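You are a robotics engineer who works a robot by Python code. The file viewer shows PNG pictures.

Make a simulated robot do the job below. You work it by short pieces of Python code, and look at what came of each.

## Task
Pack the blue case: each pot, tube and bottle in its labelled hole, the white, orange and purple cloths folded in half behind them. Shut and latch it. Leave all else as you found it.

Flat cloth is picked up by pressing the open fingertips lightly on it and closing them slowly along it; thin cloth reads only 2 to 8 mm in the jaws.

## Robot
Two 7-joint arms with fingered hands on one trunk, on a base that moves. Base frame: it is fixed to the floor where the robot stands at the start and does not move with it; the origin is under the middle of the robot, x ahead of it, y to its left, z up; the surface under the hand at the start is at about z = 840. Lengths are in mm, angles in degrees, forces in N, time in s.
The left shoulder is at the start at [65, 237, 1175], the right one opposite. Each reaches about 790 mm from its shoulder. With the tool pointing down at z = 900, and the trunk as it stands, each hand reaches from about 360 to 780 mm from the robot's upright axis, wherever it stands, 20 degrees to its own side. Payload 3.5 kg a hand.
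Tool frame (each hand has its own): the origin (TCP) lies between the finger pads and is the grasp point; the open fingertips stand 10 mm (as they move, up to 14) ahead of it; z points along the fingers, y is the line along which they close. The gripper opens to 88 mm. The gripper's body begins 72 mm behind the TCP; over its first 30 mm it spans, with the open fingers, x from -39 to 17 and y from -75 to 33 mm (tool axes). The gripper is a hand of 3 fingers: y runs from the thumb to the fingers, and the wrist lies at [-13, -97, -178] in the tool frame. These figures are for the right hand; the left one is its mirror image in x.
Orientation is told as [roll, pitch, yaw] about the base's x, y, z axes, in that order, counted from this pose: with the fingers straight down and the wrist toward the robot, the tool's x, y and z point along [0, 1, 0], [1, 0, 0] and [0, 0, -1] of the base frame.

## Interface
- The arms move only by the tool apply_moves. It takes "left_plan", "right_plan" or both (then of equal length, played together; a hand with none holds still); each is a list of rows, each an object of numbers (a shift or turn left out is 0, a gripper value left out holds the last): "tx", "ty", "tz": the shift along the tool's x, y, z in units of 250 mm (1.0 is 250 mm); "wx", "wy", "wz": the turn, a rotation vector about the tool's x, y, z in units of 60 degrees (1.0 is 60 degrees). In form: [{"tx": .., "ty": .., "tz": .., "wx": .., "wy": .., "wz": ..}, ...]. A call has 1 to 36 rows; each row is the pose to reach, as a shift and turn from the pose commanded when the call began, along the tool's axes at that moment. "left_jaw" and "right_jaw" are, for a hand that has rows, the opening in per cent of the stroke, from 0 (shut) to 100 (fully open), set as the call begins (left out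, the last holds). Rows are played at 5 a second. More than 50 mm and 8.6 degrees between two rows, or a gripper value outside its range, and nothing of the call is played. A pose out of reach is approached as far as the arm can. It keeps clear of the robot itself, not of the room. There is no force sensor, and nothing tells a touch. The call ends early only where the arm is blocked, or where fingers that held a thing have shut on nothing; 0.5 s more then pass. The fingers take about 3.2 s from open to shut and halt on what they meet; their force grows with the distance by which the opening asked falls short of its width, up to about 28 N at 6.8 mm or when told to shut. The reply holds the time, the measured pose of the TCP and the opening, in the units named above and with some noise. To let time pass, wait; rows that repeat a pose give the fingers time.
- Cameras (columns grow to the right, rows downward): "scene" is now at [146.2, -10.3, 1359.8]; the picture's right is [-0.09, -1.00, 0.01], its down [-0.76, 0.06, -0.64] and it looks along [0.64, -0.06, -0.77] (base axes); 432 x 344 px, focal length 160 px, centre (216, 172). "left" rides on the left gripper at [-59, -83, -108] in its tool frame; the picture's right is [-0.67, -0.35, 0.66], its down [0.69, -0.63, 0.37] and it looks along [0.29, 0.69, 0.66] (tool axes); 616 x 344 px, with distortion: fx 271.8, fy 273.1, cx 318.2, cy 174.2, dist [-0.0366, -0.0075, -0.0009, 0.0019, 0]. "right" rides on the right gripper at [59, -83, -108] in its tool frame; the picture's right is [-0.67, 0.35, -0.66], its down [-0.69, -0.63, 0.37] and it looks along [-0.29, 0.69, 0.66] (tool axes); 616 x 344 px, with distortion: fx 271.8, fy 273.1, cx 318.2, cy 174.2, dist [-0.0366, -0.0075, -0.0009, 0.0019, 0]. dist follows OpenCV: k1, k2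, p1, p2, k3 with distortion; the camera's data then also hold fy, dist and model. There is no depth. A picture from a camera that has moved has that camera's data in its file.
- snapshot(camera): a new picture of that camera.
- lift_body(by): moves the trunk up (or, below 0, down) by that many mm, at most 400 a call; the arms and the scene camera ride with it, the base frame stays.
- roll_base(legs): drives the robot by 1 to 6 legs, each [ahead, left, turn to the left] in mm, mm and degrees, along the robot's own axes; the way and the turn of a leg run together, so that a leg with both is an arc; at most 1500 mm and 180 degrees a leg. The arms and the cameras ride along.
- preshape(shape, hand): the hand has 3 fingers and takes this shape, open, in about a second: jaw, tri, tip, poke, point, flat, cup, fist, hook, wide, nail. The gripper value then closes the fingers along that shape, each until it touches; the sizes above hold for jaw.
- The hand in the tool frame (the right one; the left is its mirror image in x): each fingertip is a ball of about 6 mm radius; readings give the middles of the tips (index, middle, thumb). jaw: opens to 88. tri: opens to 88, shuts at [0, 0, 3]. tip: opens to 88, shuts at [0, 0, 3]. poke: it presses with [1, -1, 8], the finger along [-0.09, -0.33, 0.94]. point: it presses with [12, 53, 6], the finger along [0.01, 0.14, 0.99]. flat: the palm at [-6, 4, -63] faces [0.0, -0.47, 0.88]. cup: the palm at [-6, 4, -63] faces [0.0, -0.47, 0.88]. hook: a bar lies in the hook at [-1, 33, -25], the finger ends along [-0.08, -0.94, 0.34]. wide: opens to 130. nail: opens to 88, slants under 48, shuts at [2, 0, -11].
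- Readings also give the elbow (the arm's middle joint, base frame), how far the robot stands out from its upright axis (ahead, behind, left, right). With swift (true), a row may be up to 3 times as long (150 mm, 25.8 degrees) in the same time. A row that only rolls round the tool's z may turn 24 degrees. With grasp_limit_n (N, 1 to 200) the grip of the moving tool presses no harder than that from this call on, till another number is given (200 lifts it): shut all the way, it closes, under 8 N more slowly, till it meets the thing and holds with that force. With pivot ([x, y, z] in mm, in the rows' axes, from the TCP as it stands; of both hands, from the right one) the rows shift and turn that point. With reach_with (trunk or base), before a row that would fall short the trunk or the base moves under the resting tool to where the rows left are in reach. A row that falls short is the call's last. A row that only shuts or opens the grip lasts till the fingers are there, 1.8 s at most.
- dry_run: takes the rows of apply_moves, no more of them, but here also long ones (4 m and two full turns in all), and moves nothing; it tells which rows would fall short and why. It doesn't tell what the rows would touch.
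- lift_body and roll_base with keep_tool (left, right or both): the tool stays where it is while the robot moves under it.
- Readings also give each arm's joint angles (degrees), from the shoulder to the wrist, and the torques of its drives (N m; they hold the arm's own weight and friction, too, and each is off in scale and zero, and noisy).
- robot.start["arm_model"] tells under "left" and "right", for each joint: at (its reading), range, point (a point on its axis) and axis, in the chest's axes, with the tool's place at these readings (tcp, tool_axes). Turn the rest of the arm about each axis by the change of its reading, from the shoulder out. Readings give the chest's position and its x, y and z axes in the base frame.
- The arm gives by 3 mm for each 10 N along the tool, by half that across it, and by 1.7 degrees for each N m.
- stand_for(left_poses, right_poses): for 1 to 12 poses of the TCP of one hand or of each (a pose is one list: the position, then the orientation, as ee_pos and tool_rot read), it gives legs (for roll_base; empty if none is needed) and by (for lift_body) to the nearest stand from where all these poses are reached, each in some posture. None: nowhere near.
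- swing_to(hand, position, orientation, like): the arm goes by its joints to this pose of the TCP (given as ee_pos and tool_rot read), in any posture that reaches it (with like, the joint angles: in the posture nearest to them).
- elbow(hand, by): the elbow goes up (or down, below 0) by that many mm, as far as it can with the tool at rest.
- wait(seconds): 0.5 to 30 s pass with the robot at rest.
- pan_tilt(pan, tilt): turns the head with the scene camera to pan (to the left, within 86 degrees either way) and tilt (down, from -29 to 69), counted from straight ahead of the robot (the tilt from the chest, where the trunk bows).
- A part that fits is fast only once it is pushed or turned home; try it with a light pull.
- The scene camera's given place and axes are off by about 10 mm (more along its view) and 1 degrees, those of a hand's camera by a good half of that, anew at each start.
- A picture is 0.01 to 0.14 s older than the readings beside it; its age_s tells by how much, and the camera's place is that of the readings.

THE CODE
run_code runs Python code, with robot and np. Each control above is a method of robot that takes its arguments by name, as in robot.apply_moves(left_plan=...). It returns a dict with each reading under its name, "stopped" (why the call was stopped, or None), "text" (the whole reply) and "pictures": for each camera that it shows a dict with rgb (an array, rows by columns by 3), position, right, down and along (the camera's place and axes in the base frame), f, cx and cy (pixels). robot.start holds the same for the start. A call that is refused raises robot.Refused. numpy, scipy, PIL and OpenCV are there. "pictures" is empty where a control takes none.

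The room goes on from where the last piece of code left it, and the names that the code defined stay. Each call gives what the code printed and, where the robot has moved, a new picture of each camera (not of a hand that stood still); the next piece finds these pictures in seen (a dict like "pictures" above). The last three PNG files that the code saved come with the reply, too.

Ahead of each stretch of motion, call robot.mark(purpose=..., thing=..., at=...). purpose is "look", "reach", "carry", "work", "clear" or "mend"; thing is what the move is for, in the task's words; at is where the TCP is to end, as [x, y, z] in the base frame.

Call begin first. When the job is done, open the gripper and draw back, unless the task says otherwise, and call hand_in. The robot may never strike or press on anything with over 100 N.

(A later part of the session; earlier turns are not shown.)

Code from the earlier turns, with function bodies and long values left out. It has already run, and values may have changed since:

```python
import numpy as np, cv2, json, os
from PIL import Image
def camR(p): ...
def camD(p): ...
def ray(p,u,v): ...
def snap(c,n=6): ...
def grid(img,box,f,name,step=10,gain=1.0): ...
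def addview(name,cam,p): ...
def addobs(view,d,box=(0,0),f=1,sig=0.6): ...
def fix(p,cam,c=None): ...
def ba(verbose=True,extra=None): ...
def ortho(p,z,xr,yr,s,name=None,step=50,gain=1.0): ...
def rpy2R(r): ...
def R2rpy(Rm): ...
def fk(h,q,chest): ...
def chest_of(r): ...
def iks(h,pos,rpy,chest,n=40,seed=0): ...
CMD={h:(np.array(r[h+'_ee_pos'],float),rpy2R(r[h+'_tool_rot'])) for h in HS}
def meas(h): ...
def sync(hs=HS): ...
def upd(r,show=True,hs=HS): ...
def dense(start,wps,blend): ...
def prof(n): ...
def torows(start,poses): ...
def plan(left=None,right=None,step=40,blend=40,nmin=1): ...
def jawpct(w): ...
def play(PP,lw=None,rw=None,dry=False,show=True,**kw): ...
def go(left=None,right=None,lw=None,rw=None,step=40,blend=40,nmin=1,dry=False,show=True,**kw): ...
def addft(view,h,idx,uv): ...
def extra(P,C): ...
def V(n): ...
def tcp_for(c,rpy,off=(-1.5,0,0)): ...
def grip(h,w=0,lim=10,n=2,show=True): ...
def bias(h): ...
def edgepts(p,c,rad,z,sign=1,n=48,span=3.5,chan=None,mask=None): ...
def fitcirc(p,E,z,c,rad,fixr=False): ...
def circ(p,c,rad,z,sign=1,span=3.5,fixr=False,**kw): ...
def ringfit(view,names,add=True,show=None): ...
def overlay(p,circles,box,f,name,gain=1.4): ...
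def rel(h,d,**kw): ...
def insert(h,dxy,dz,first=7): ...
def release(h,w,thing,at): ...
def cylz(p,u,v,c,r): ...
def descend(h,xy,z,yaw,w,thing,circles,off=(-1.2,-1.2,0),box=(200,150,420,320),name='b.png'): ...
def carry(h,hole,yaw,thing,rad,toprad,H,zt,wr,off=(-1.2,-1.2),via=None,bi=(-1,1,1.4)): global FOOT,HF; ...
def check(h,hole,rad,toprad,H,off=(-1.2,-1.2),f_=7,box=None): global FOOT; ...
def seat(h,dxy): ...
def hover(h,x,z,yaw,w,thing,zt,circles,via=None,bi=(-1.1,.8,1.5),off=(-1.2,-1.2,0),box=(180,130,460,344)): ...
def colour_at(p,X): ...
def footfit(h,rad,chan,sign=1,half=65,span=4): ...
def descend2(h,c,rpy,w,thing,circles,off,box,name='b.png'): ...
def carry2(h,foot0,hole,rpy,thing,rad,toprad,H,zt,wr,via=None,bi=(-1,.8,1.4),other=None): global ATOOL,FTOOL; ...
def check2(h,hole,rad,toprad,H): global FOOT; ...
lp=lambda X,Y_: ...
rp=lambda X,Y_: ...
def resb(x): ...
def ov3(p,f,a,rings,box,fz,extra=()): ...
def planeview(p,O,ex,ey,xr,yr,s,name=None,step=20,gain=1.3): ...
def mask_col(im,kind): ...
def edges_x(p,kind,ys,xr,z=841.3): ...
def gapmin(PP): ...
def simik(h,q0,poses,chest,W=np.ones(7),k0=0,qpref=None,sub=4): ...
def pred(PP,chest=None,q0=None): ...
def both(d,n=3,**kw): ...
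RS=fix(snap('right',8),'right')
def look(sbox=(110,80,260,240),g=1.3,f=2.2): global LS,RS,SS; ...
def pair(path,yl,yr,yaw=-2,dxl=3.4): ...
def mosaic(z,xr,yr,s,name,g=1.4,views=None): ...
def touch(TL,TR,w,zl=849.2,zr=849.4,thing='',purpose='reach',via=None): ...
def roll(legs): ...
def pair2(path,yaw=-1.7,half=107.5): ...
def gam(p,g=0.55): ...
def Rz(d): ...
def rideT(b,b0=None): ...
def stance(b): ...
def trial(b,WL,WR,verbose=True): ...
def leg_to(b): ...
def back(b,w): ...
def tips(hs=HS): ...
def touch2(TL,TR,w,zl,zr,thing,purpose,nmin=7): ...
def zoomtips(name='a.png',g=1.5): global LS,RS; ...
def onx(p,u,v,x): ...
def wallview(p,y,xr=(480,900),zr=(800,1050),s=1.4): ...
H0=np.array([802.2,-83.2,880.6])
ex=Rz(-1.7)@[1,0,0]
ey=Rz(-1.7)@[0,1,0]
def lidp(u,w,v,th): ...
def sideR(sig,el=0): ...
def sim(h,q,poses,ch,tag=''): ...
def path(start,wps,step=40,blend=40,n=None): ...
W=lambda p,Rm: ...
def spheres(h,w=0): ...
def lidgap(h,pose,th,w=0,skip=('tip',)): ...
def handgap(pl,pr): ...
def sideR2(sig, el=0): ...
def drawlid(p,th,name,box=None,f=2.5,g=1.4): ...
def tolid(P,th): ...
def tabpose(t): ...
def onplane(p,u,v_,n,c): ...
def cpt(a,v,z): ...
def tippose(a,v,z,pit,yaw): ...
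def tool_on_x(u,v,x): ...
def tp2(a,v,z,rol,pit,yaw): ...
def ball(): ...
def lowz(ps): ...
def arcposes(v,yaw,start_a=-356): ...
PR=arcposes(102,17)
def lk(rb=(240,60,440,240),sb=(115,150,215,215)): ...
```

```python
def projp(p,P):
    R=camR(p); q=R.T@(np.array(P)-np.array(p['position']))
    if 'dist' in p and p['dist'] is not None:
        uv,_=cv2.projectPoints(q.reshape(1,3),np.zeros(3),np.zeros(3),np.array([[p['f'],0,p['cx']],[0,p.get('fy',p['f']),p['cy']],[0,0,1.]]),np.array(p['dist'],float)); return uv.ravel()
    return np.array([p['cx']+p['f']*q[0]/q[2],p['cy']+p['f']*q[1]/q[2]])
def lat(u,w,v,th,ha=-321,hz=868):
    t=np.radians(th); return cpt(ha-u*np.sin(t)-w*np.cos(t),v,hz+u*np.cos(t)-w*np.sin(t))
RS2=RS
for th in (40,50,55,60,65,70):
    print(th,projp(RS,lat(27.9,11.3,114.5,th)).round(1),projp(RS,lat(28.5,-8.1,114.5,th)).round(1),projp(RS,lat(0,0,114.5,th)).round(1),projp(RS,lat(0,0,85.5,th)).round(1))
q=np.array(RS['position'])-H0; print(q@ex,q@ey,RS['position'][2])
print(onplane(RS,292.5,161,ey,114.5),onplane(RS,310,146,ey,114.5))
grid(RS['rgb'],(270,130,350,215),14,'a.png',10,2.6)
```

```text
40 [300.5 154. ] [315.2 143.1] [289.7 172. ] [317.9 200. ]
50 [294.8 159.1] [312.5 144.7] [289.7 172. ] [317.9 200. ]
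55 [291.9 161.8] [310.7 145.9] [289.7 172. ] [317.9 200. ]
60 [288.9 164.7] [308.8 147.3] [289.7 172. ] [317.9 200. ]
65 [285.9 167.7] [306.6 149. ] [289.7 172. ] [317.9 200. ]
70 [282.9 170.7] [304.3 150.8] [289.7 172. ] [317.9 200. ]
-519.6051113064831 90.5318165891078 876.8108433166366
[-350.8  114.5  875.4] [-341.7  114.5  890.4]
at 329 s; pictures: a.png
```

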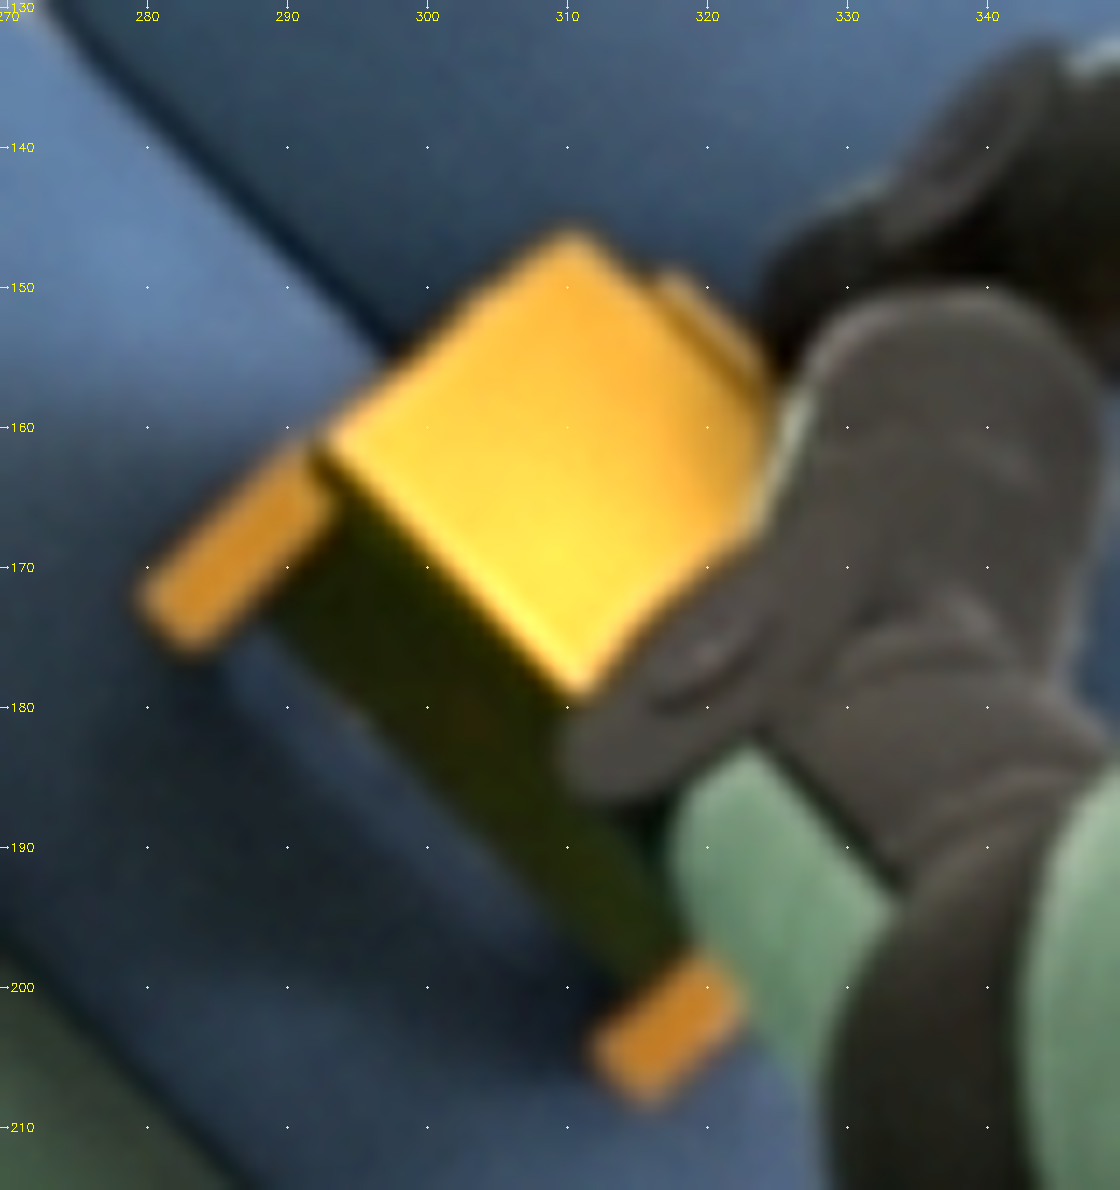

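```python
def latch_theta(a,z,pit,th0,r=6.3):
    tau=np.radians(-pit+8); s=np.array([-np.sin(tau),np.cos(tau)]); B=np.array([a,z])
    th=th0
    while th>-20:
        t=np.radians(th); U=np.array([-np.sin(t),np.cos(t)]); Wv=np.array([-np.cos(t),-np.sin(t)])
        pts=[np.array([-321,868.])+u*U+w*Wv for u,w in [(27.9,11.3),(25.5,11.3),(25.5,7),(28,5),(28,0),(20,1.5),(15,1.5),(10,1.5)]]
        d=min(np.linalg.norm(P-B-s*max(0,(P-B)@s)) for P in pts)
        if d>=r: return th
        th-=0.5
    return th
K=[(-344,898.5,0,-44),(-355,895,0,-40),(-364,881,-2,-34),(-361,867,-4,-30),(-352,863,-4,-29),(-346.5,866,-3,-31),(-345,873,-2,-35),(-342.5,880,-1,-39),(-339,885.5,0,-43),(-335.5,888.5,0,-45),(-333.5,890,0,-45)]
th=54
for a,z,r,p in K[2:]:
    th=latch_theta(a-0.5,z+0.5,p,th); print(a,z,round(np.hypot(a+321,z-868),1),th)
PR=[tp2(a,102,z,r,p,17) for a,z,r,p in K]
print(lowz(PR)); pred({'right':PR})
```

```text
-364 881 44.9 54
-361 867 40.0 54
-352 863 31.4 54
-346.5 866 25.6 46.5
-345 873 24.5 35.0
-342.5 880 24.6 22.0
-339 885.5 25.1 9.0
-335.5 888.5 25.1 -1.5
-333.5 890 25.3 -7.0
[850.3 857.4 856.8 856.  856.3 861.9 862.6]
 pred right elbow ymax -327 ymin -344 zmin 949 end [ 198. -339.  957.] [ 53.   7. -83.  90. -17. -77. 114.] maxerr 0.0
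at 329 s; pictures: none, as the robot has not moved
```

```python
robot.mark(purpose='mend',thing='left latch of the blue case',at=[float(x) for x in PR[-1][0]])
play({'right':PR})
print(ball()); tips()
lk()
RS3=RS
for th in (-5,0,5,10,15,20,30):
    print(th,projp(RS,lat(27.9,11.3,114.5,th)).round(1),projp(RS,lat(28.5,-8.1,114.5,th)).round(1),projp(RS,lat(0,0,114.5,th)).round(1))
grid(RS['rgb'],(270,115,360,215),12,'a.png',10,2.6)
```

```text
t 331.6 stopped None ["right joints allow a turn about the tool's z of: [40.0, -140.0]"] base [-24.8, -80.3, -12.4] chest [-17.1, -79.6, 1168.3] out [710.0, 260.0, 410.0, 300.0]
  right [437.6, 6.5, 852.7] [-0.1, -45.0, 17.3] w 80.6 elb [201.0, -341.0, 959.0] q [54, 7, -84, 90, -16, -78, 114] err [-2.2 -0.8 -0.1]
[-337.   101.1  886.6]
 tips left [[-5.5, -1.5, 2.5], [9.5, 0.0, 1.9], [3.3, -4.8, -0.8]] [[664.3, -69.3, 944.3], [669.3, -55.1, 945.0], [663.0, -59.9, 947.4]] tq [10.14, 4.05, 3.21, 0.6]
 tips right [[11.2, 49.2, 1.3], [-7.9, -5.3, -48.1], [14.2, 26.2, -22.0]] [[468.4, 27.8, 886.6], [403.9, -12.2, 883.0], [436.2, 21.0, 886.8]] tq [11.86, -1.4, 6.51, 3.31]
-5 [323.3 137.3] [322.1 143. ] [295.1 167.8]
0 [322.4 137.6] [322.9 141.7] [295.1 167.8]
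5 [321.3 138.1] [323.5 140.6] [295.1 167.8]
10 [319.9 138.8] [323.9 139.6] [295.1 167.8]
15 [318.3 139.9] [324.1 138.8] [295.1 167.8]
20 [316.4 141.1] [324.  138.3] [295.1 167.8]
30 [312.1 144.5] [323.2 137.8] [295.1 167.8]
at 332 s; pictures: scene, right, b.png, a.png
```

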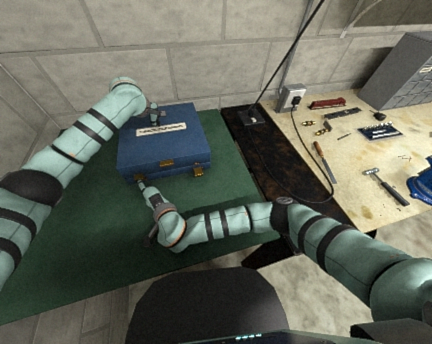

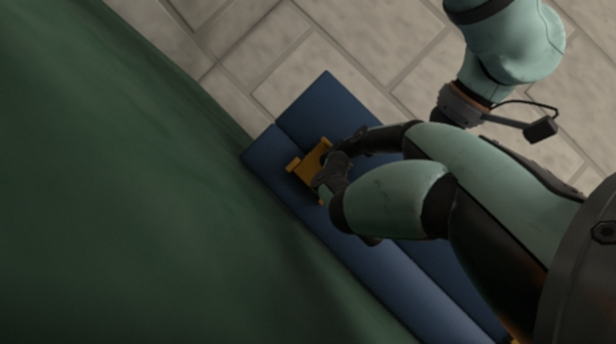

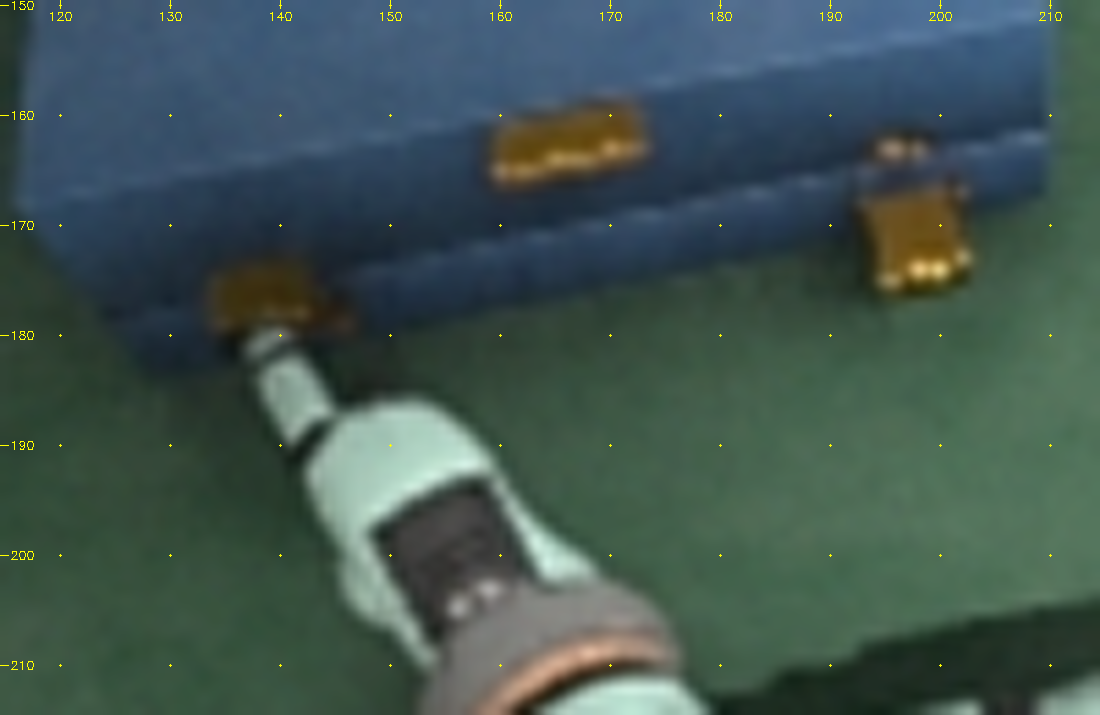

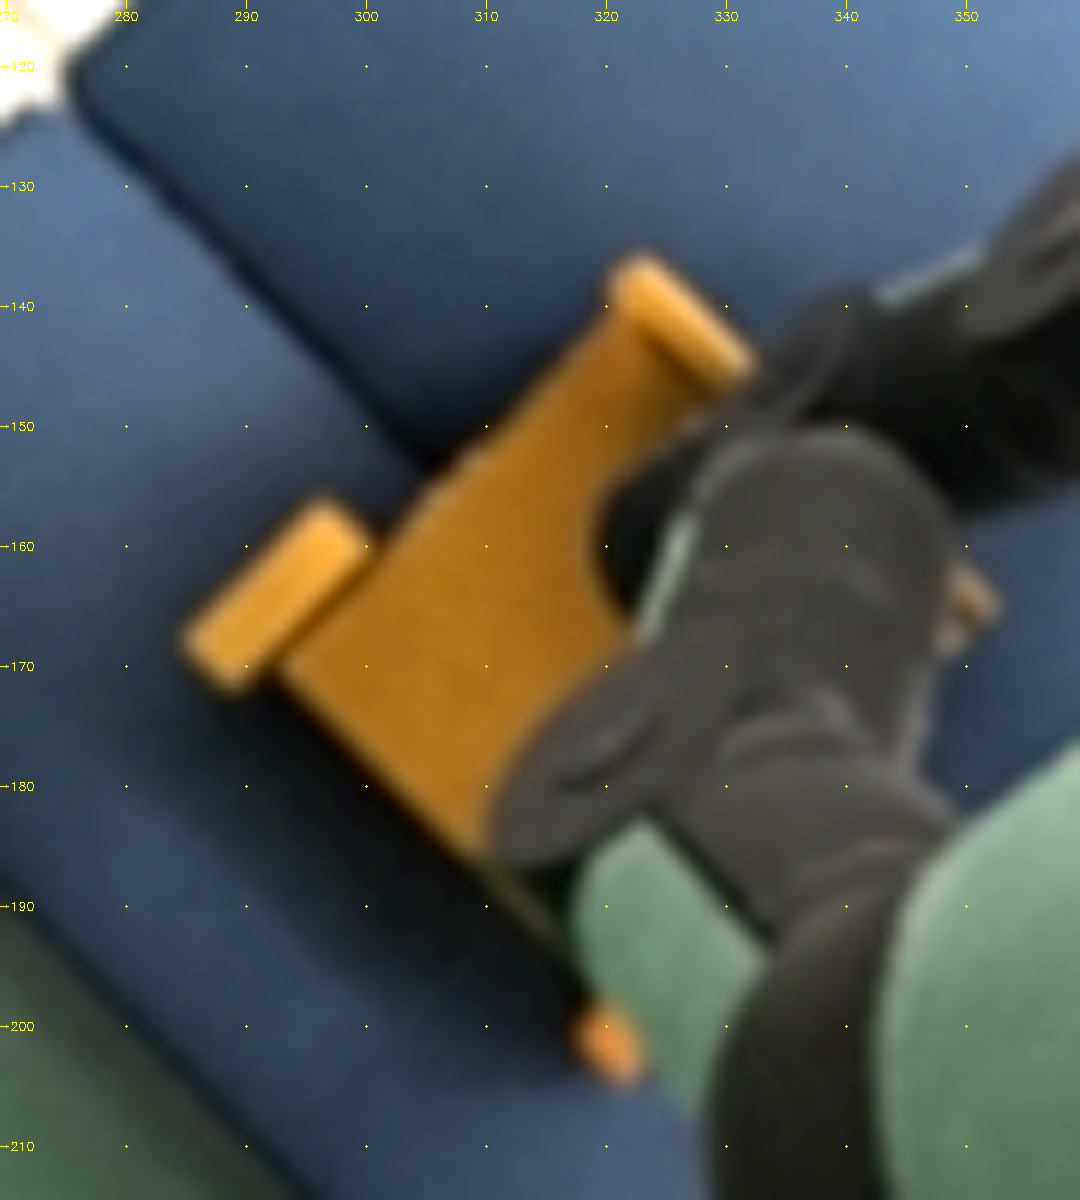

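```python
SS=fix(snap('scene',16),'scene')
def drawlat(p,box,f,name,items,g=1.5):
    x0,y0,x1,y1=box
    im=cv2.resize(np.clip(p['rgb'][y0:y1,x0:x1].astype(float)*g,0,255).astype(np.uint8),None,fx=f,fy=f,interpolation=cv2.INTER_CUBIC)
    for P,col in items:
        uv=np.array([(projp(p,q)-[x0,y0]+0.5)*f for q in P]).astype(np.int32)
        cv2.polylines(im,[uv],True,col,1)
    Image.fromarray(im).save(name)
def top(v,th): return [lat(28.5,-8.1,v+14.5,th),lat(28.5,-8.1,v-14.5,th),lat(28.2,11.3,v-14.5,th),lat(28.2,11.3,v+14.5,th)]
def plate(v,th): return [lat(0,0,v+14.5,th),lat(0,0,v-14.5,th),lat(28.5,-8.1,v-14.5,th),lat(28.5,-8.1,v+14.5,th)]
items=[(top(100,0),(255,0,0)),(top(100,10),(0,255,0)),(plate(-102,100),(255,0,0)),([cpt(-313,-102+11,895),cpt(-313,-102-11,895),cpt(-320,-102-11,895),cpt(-320,-102+11,895)],(255,0,0)),([cpt(-313,20,937),cpt(-313,-22,937),cpt(-333,-22,937),cpt(-333,20,937)],(255,0,0))]
drawlat(SS,(125,152,210,192),18,'a.png',items)
```

```text
at 332 s; pictures: a.png
```

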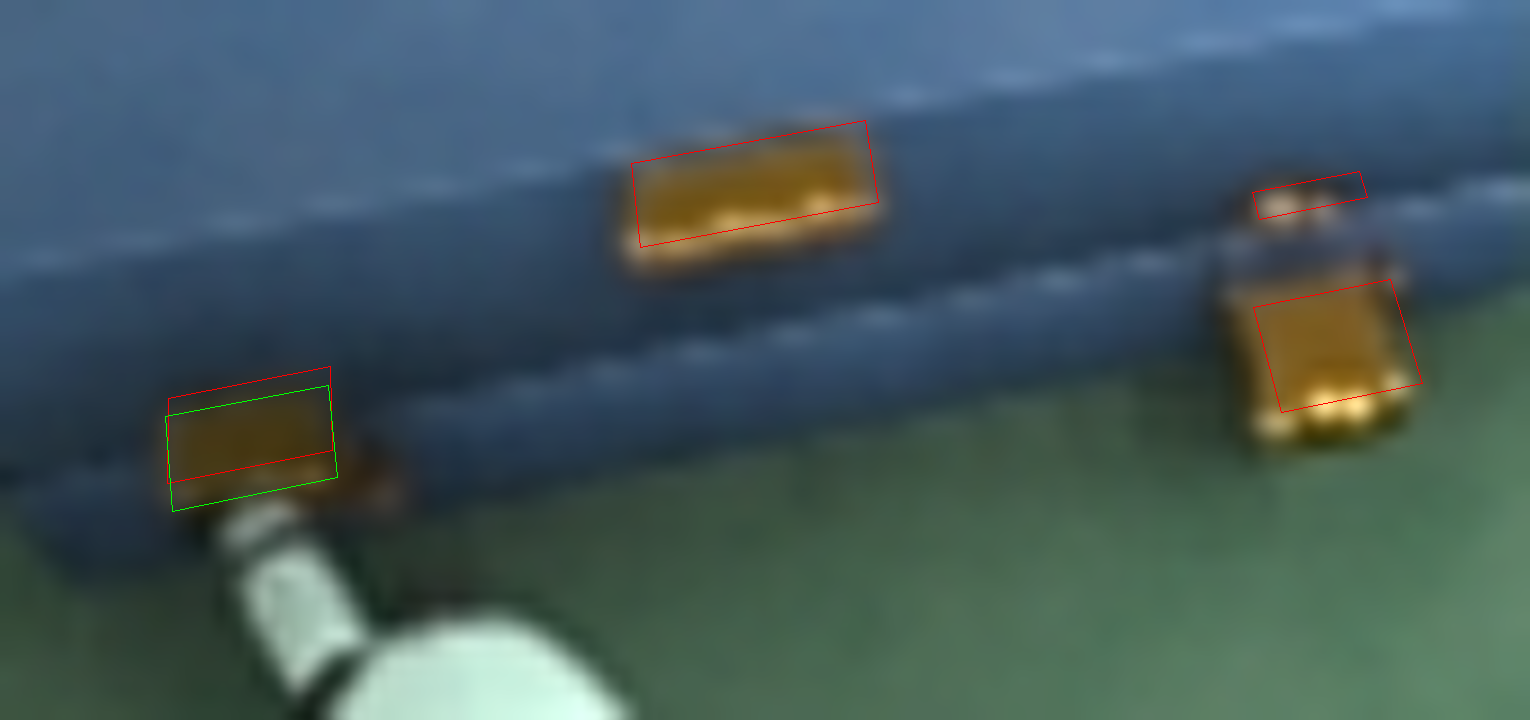

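```python
PR=[tp2(-331,102,891,0,-45,17),tp2(-328.5,102,892,0,-45,17)]
robot.mark(purpose='work',thing='left latch of the blue case',at=[float(x) for x in PR[-1][0]])
play({'right':PR})
print(ball()); tips()
SSa=SS
lk(); RS4=RS
SS=fix(snap('scene',16),'scene')
drawlat(SS,(125,152,210,192),18,'b.png',items)
for th in (-5,0,5,10):
    print(th,projp(RS,lat(27.9,11.3,114.5,th)).round(1),projp(RS,lat(28.5,-8.1,114.5,th)).round(1),projp(RS,lat(0,0,114.5,th)).round(1))
grid(RS['rgb'],(270,115,360,215),12,'a.png',10,2.6)
```

```text
t 332.5 stopped None ["right joints allow a turn about the tool's z of: [40.0, -140.0]"] base [-24.9, -80.3, -12.4] chest [-18.2, -79.8, 1168.3] out [710.0, 260.0, 410.0, 300.0]
  right [440.1, 6.5, 854.0] [-0.2, -45.2, 17.6] w 80.6 elb [202.0, -342.0, 960.0] q [54, 7, -84, 90, -16, -77, 114] err [-4.7 -0.7 -0.8]
[-335.2  102.   886.3]
 tips left [[-5.5, -1.5, 2.5], [10.4, 1.7, 2.2], [3.3, -4.8, -0.8]] [[663.9, -69.3, 944.4], [670.8, -54.7, 944.9], [662.6, -59.9, 947.5]] tq [10.83, 4.11, 2.95, 0.45]
 tips right [[12.1, 47.8, 2.3], [-7.9, -5.3, -48.1], [14.2, 26.2, -22.0]] [[470.1, 28.7, 886.3], [406.3, -12.3, 884.2], [438.5, 21.0, 888.1]] tq [14.56, -0.59, 8.9, 2.15]
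-5 [321.9 138.6] [320.9 144.3] [293.4 169.4]
0 [320.9 138.8] [321.6 143. ] [293.4 169.4]
5 [319.8 139.3] [322.2 141.9] [293.4 169.4]
10 [318.4 140.1] [322.5 140.9] [293.4 169.4]
at 332 s; pictures: scene, b.png, a.png
```

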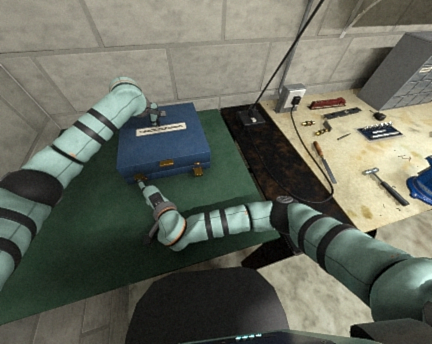

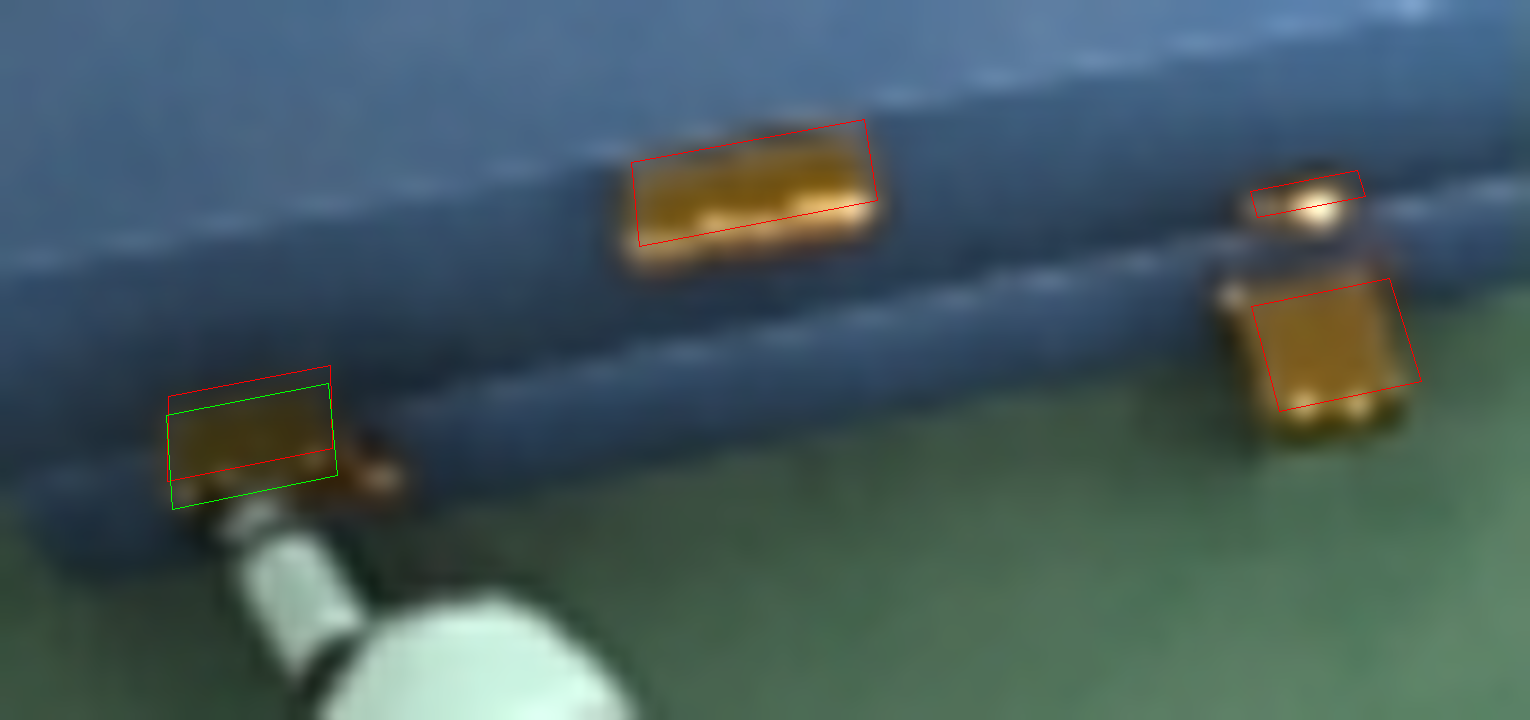

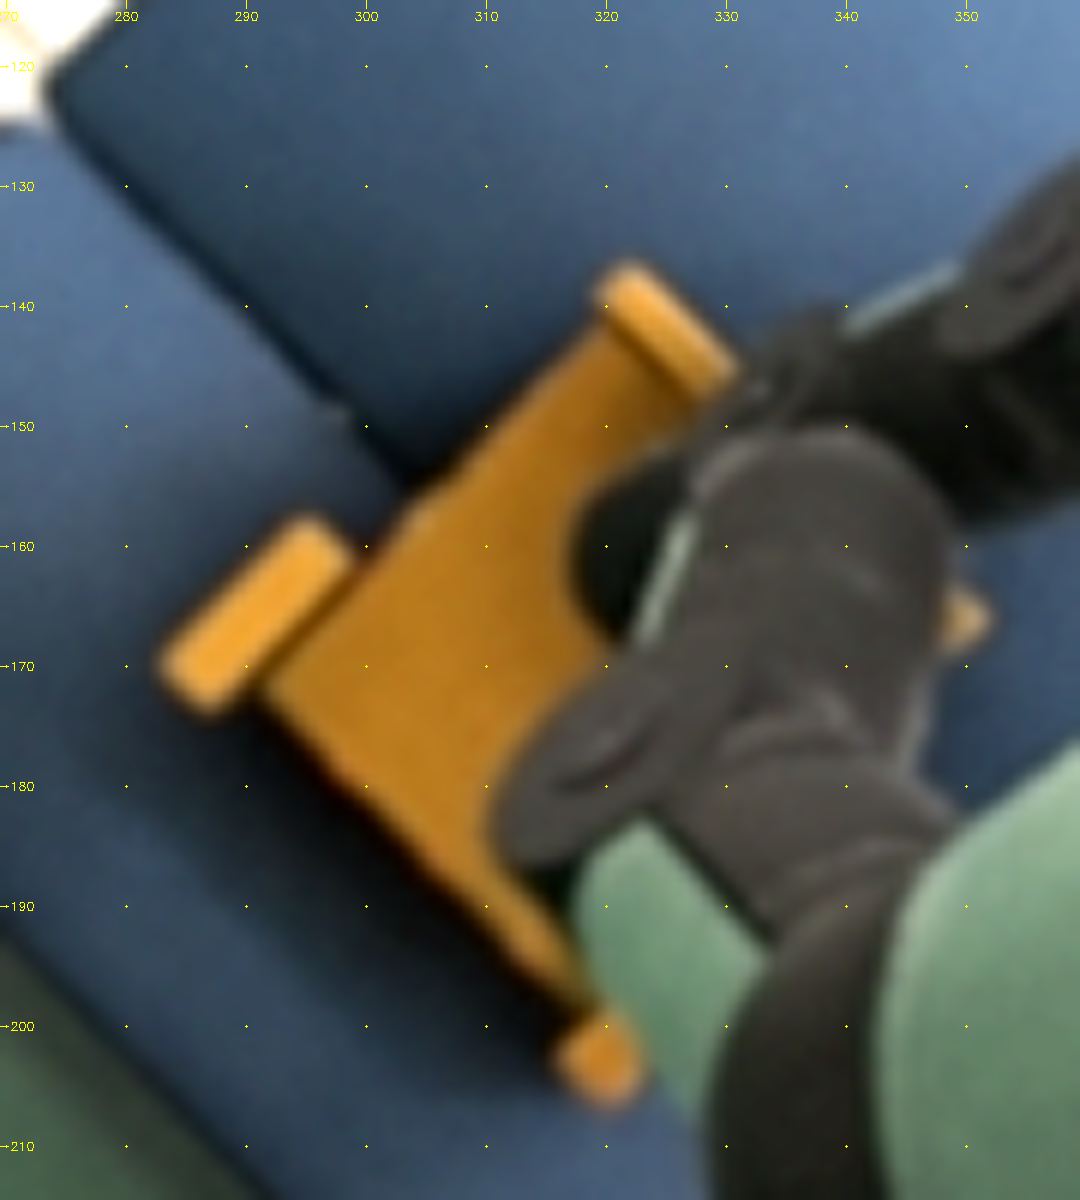

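```python
for yaw in (10,17,22):
    wps=[W(*tp2(-350,102,888,0,-45,17)),W(*tp2(-385,70,886,0,-40,17)),W(*tp2(-388,-60,870,-6,-26,yaw)),W(*tp2(-374,-97,854,-10,-19,yaw)),W(*tp2(-357,-97.5,848.3,-10,-17,yaw))]
    PR=path(CMD['right'],wps,step=30,blend=25)
    print(yaw,len(PR),lowz(PR)); pred({'right':PR})
    # camera at end
    p1,R1=PR[-1]; p0,R0=meas('right')
    q=dict(RS); q['position']=p1+R1@R0.T@(np.array(RS['position'])-p0)
    for k in ('right','down','along'): q[k]=R1@R0.T@np.array(RS[k])
    print('  left latch at',projp(q,lat(28,0,100,0)).round(0),projp(q,lat(0,0,100,0)).round(0))
print(robot.start['arm_model']['right'].keys() if isinstance(robot.start['arm_model']['right'],dict) else robot.start['arm_model']['right'])
```

```text
10 11 [847.3 858.3 847.6 850.3 857.7 863.4 864.1]
 pred right elbow ymax -340 ymin -468 zmin 942 end [ 152. -467.  966.] [ 45.  31. -69. 118.  23. -98.  94.] maxerr 0.0
  left latch at [ 244. -160.] [ 211. -127.]
17 11 [847.3 858.3 847.6 850.3 857.7 863.4 864.1]
 pred right elbow ymax -340 ymin -495 zmin 945 end [ 168. -493. 1003.] [ 52.  38. -76. 120.  24. -87.  93.] maxerr 0.0
  left latch at [ 263. -131.] [ 233. -102.]
22 11 [847.3 858.3 847.6 850.3 857.7 863.4 864.1]
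 pred right elbow ymax -340 ymin -510 zmin 945 end [ 177. -507. 1031.] [ 57.  42. -81. 120.  22. -79.  93.] maxerr 0.0
  left latch at [ 276. -112.] [248. -85.]
dict_keys(['at', 'range', 'point', 'axis', 'slides', 'tcp', 'tool_axes'])
at 332 s; pictures: none, as the robot has not moved
```

```python
def camat(pose):
    p1,R1=pose; p0,R0=meas('right')
    q=dict(RS); q['position']=p1+R1@R0.T@(np.array(RS['position'])-p0)
    for k in ('right','down','along'): q[k]=R1@R0.T@np.array(RS[k])
    return q
for v,pit,yaw,a,z in [(0,-38,17,-385,884),(-20,-36,17,-385,880),(-40,-34,17,-388,878),(-30,-40,20,-388,886),(-60,-36,22,-395,880)]:
    q=camat(tp2(a,v,z,0,pit,yaw)); c=q['position']-H0
    print(v,round(c@ex),round(c@ey),projp(q,lat(28,11,85.5,0)).round(1),projp(q,lat(28,11,85.5,5)).round(1),projp(q,lat(0,0,85.5,0)).round(0),projp(q,lat(28,11,-99,100)).round(0))
```

```text
0 -567 -10 [276.2  77.7] [274.7  77.7] [258. 103.] [387. 275.]
-20 -566 -30 [266.6  55.8] [264.9  55.7] [249.  82.] [374. 252.]
-40 -569 -50 [257.   36.7] [255.1  36.5] [240.  64.] [359. 230.]
-30 -569 -49 [254.9  64.1] [253.2  63.9] [238.  90.] [362. 252.]
-60 -575 -86 [250.6  39.5] [248.7  39. ] [236.  65.] [344. 218.]
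at 332 s; pictures: none, as the robot has not moved
```

```python
wps=[W(*tp2(-352,102,888,0,-45,17)),W(*tp2(-382,70,886,0,-42,17)),W(*tp2(-388,-42,878,-2,-35,18))]
PR=path(CMD['right'],wps,step=36,blend=22)
print(len(PR),lowz(PR)); pred({'right':PR})
robot.mark(purpose='reach',thing='right latch of the blue case',at=[float(x) for x in tp2(-357,-97.5,848.3,-10,-17,12)[0]])
play({'right':PR})
print(ball()); tips(('right',))
RS=fix(snap('right',10),'right'); RS5=RS; SS=fix(snap('scene',16),'scene')
def side(v,th): return [lat(0,1.5,v,th),lat(25.5,1.5,v,th),lat(25.5,11.3,v,th),lat(28.2,11.3,v,th),lat(28.5,-8.1,v,th),lat(26,-8.1,v,th),lat(26,-1.5,v,th),lat(0,-1.5,v,th)]
drawlat(RS,(215,5,295,95),12,'a.png',[],2.4)
drawlat(RS,(215,5,295,95),12,'c.png',[(side(85.5,0),(255,0,0)),(side(85.5,8),(0,255,0))],2.4)
Image.fromarray(np.hstack([np.array(Image.open('a.png')),np.array(Image.open('c.png'))])).save('a.png')
drawlat(SS,(125,152,210,192),18,'b.png',items)
```

```text
7 [860.  864.1 868.9 866.5 857.5 863.1 863.8]
 pred right elbow ymax -341 ymin -480 zmin 945 end [ 154. -480.  978.] [ 48.  35. -84. 121.  -6. -81. 108.] maxerr 0.0
t 335.0 stopped None ["right joints allow a turn about the tool's z of: [70.0, -170.0]"] base [-24.8, -80.3, -12.4] chest [-17.0, -80.3, 1168.5] out [710.0, 260.0, 410.0, 420.0]
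  right [375.6, -138.3, 847.8] [-2.0, -35.1, 18.1] w 0.0 elb [156.0, -481.0, 977.0] q [48, 34, -84, 121, -6, -81, 107] err [-0.  -0.9 -0.3]
[-387.4  -42.8  878.7]
 tips right [[10.8, 53.5, -0.6], [-7.9, -5.3, -48.1], [14.2, 26.2, -22.0]] [[413.7, -114.5, 878.7], [347.0, -154.2, 884.3], [379.6, -121.3, 880.4]] tq [8.96, 1.01, 4.31, 3.51]
at 335 s; pictures: scene, right, c.png, a.png, b.png
```

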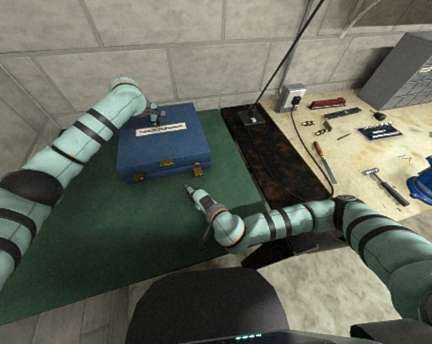

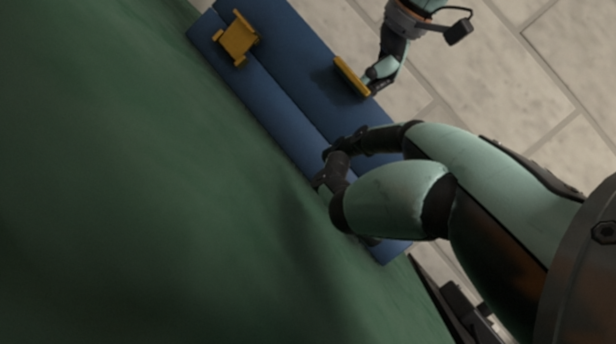

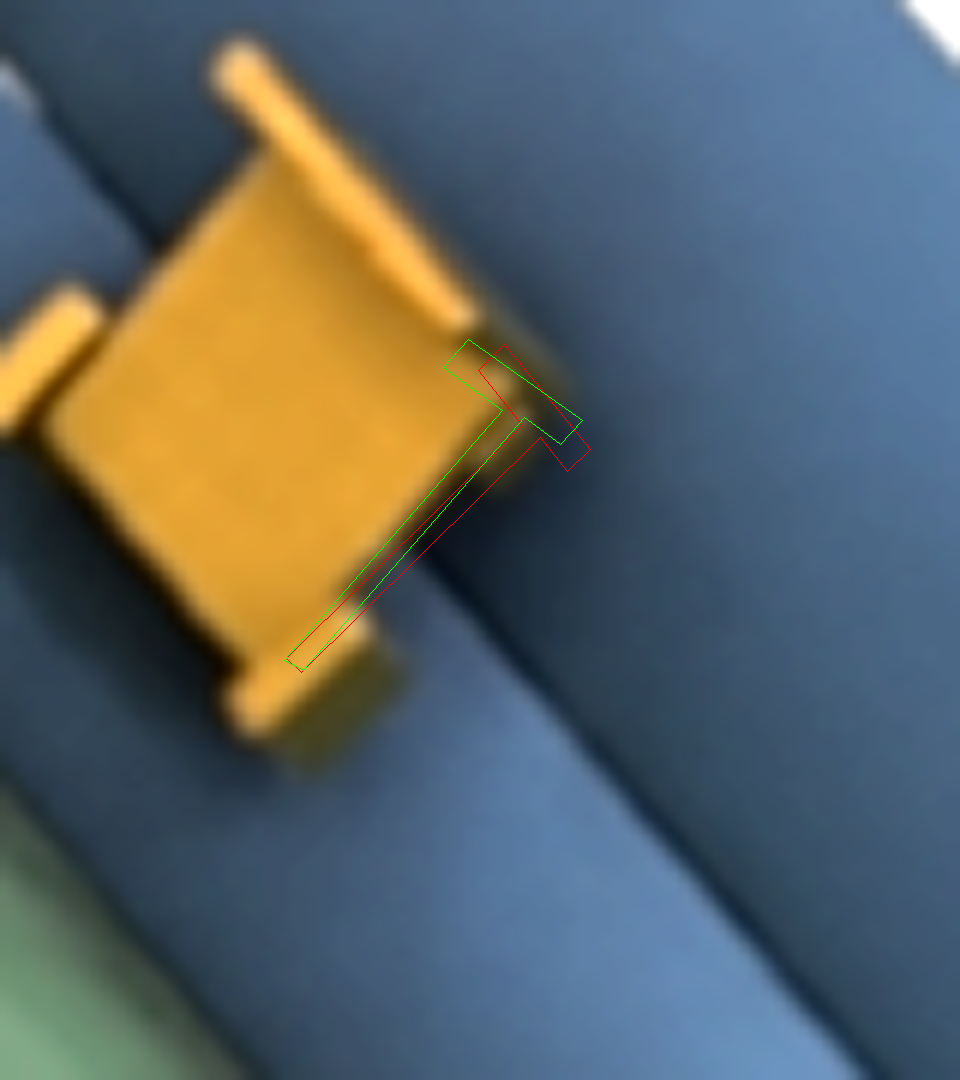

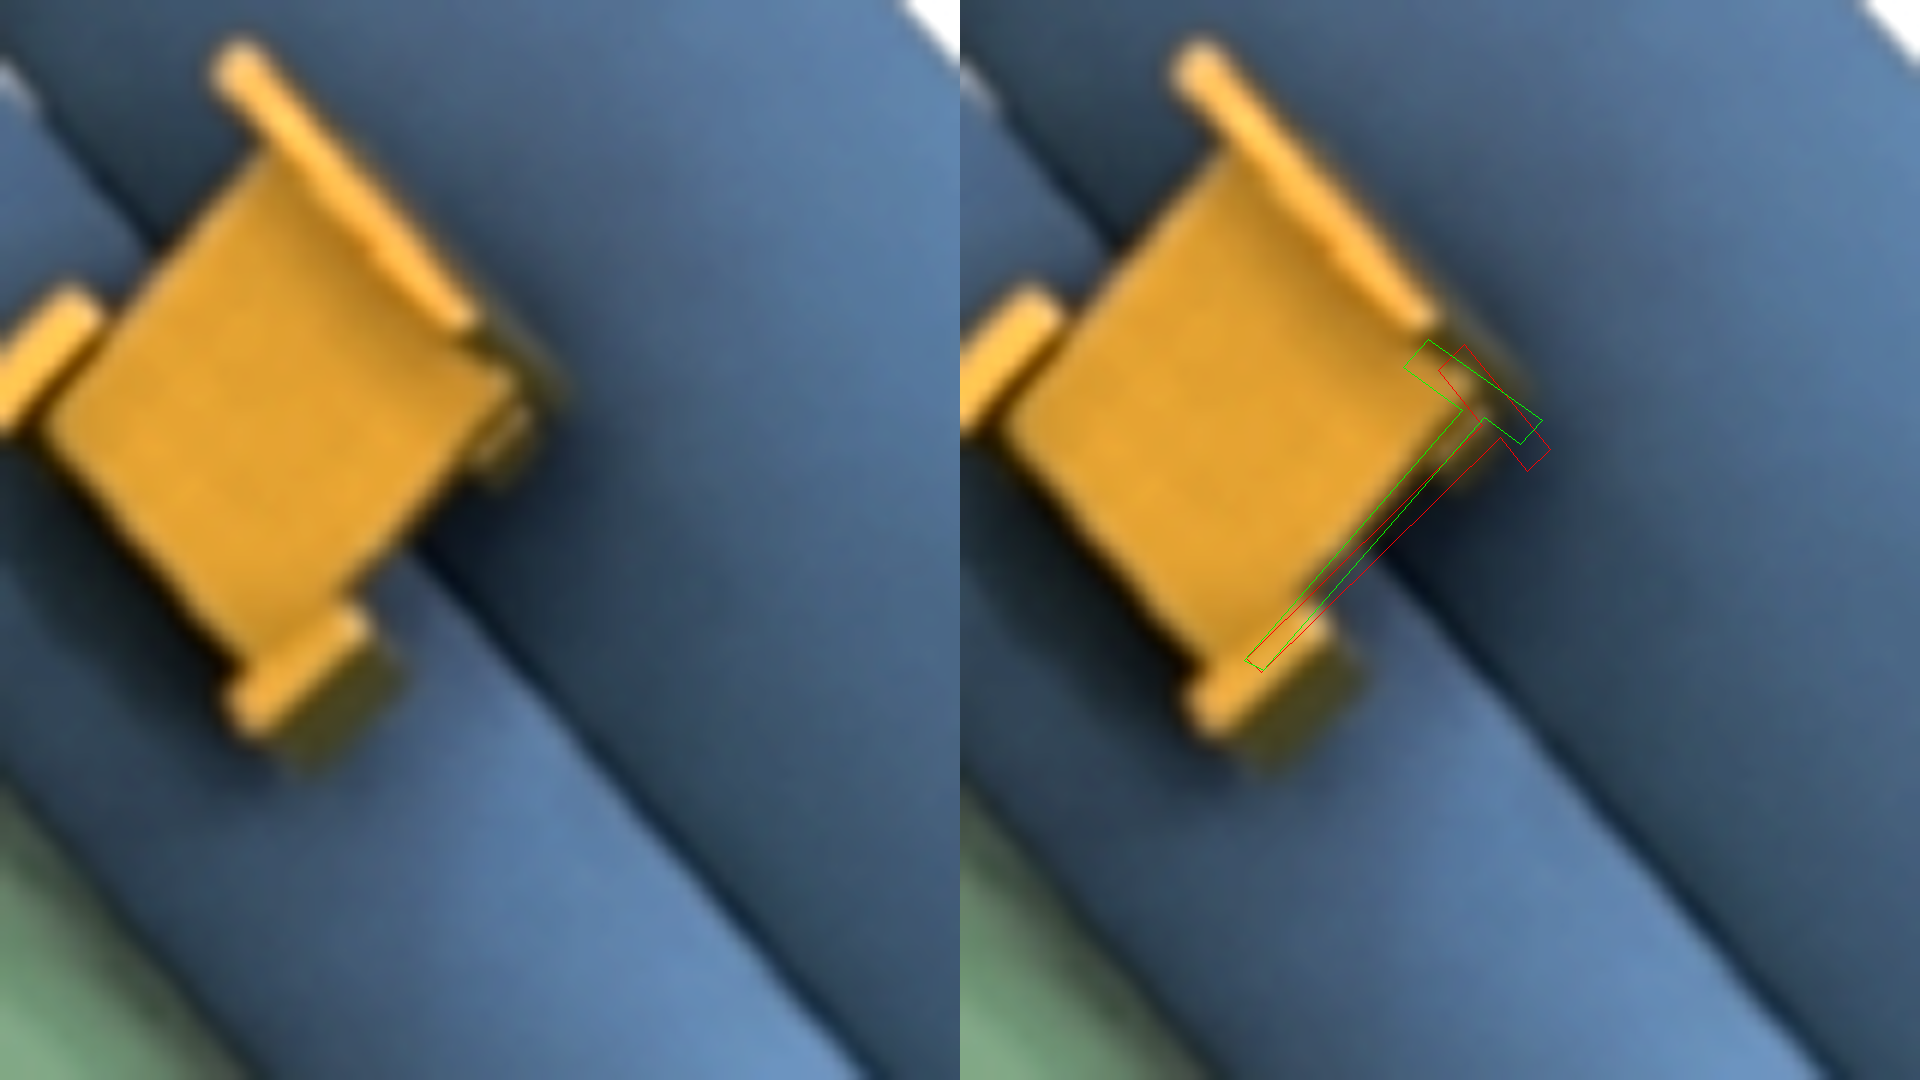

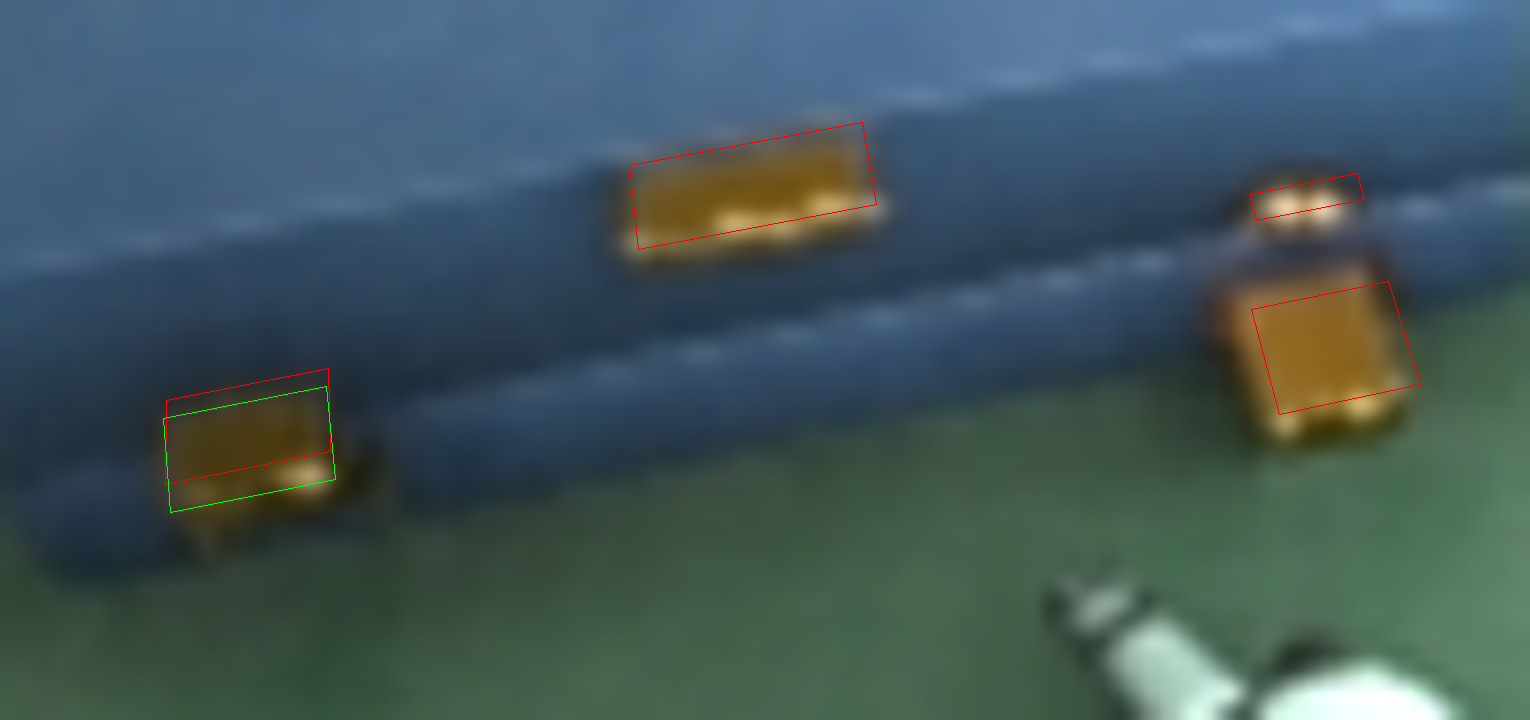

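```python
from scipy.ndimage import map_coordinates, gaussian_filter
RS=fix(snap('right',24),'right'); RS5=RS
def fitedge(p,A,B,chan,half=3.0,n=24,sign=0):
    im=p['rgb'].astype(float); I=chan(im)
    A=np.array(A,float);B=np.array(B,float); d=(B-A)/np.linalg.norm(B-A); nn=np.array([-d[1],d[0]]); out=[]
    s=np.arange(-half,half+.01,0.1)
    for t in np.linspace(0,1,n):
        c=A+(B-A)*t; P=c[None]+s[:,None]*nn[None]
        pr=map_coordinates(I,[P[:,1],P[:,0]],order=3); g=np.gradient(pr)
        g=np.abs(g) if sign==0 else np.clip(g*sign,0,None)
        k=np.argmax(g); m=np.abs(s-s[k])<1.2; w=g[m]**2
        out.append(c+nn*(w@s[m])/w.sum())
    return np.array(out)
def tilt(p,pts,vv):
    Q=np.array([ (lambda o,d:(o+d*((vv-(o-H0)@ey)/(d@ey))))(*ray(p,u,v)) for u,v in pts])
    a=(Q-H0)@ex; z=Q[:,2]; c=np.polyfit(z,a,1)
    return 'tilt %.1f deg; a at z=880: %.1f; z %.0f..%.0f rms %.2f'%(-np.degrees(np.arctan(c[0])),np.polyval(c,880),z.min(),z.max(),np.std(a-np.polyval(c,z)))
e=lambda X,Y:(215+X/12-0.5,5+Y/12-0.5)
lum=lambda im:im[...,0]*0.5+im[...,1]*0.5
E1=fitedge(RS,e(352,572),e(455,458),lum); print('plate right',tilt(RS,E1,85.5))
E2=fitedge(RS,e(120,320),e(255,168),lum); print('plate left',tilt(RS,E2,114.5))
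E3=fitedge(RS,e(280,722),e(355,650),lum); print('bracket right',tilt(RS,E3,81))
grid(RS['rgb'],(180,0,290,80),14,'a.png',10,2.4)
```

```text
plate right tilt 7.4 deg; a at z=880: -324.4; z 876..888 rms 0.22
plate left tilt 7.9 deg; a at z=880: -323.6; z 875..891 rms 0.09
bracket right tilt -3.7 deg; a at z=880: -324.4; z 865..873 rms 0.04
at 335 s; pictures: a.png
```

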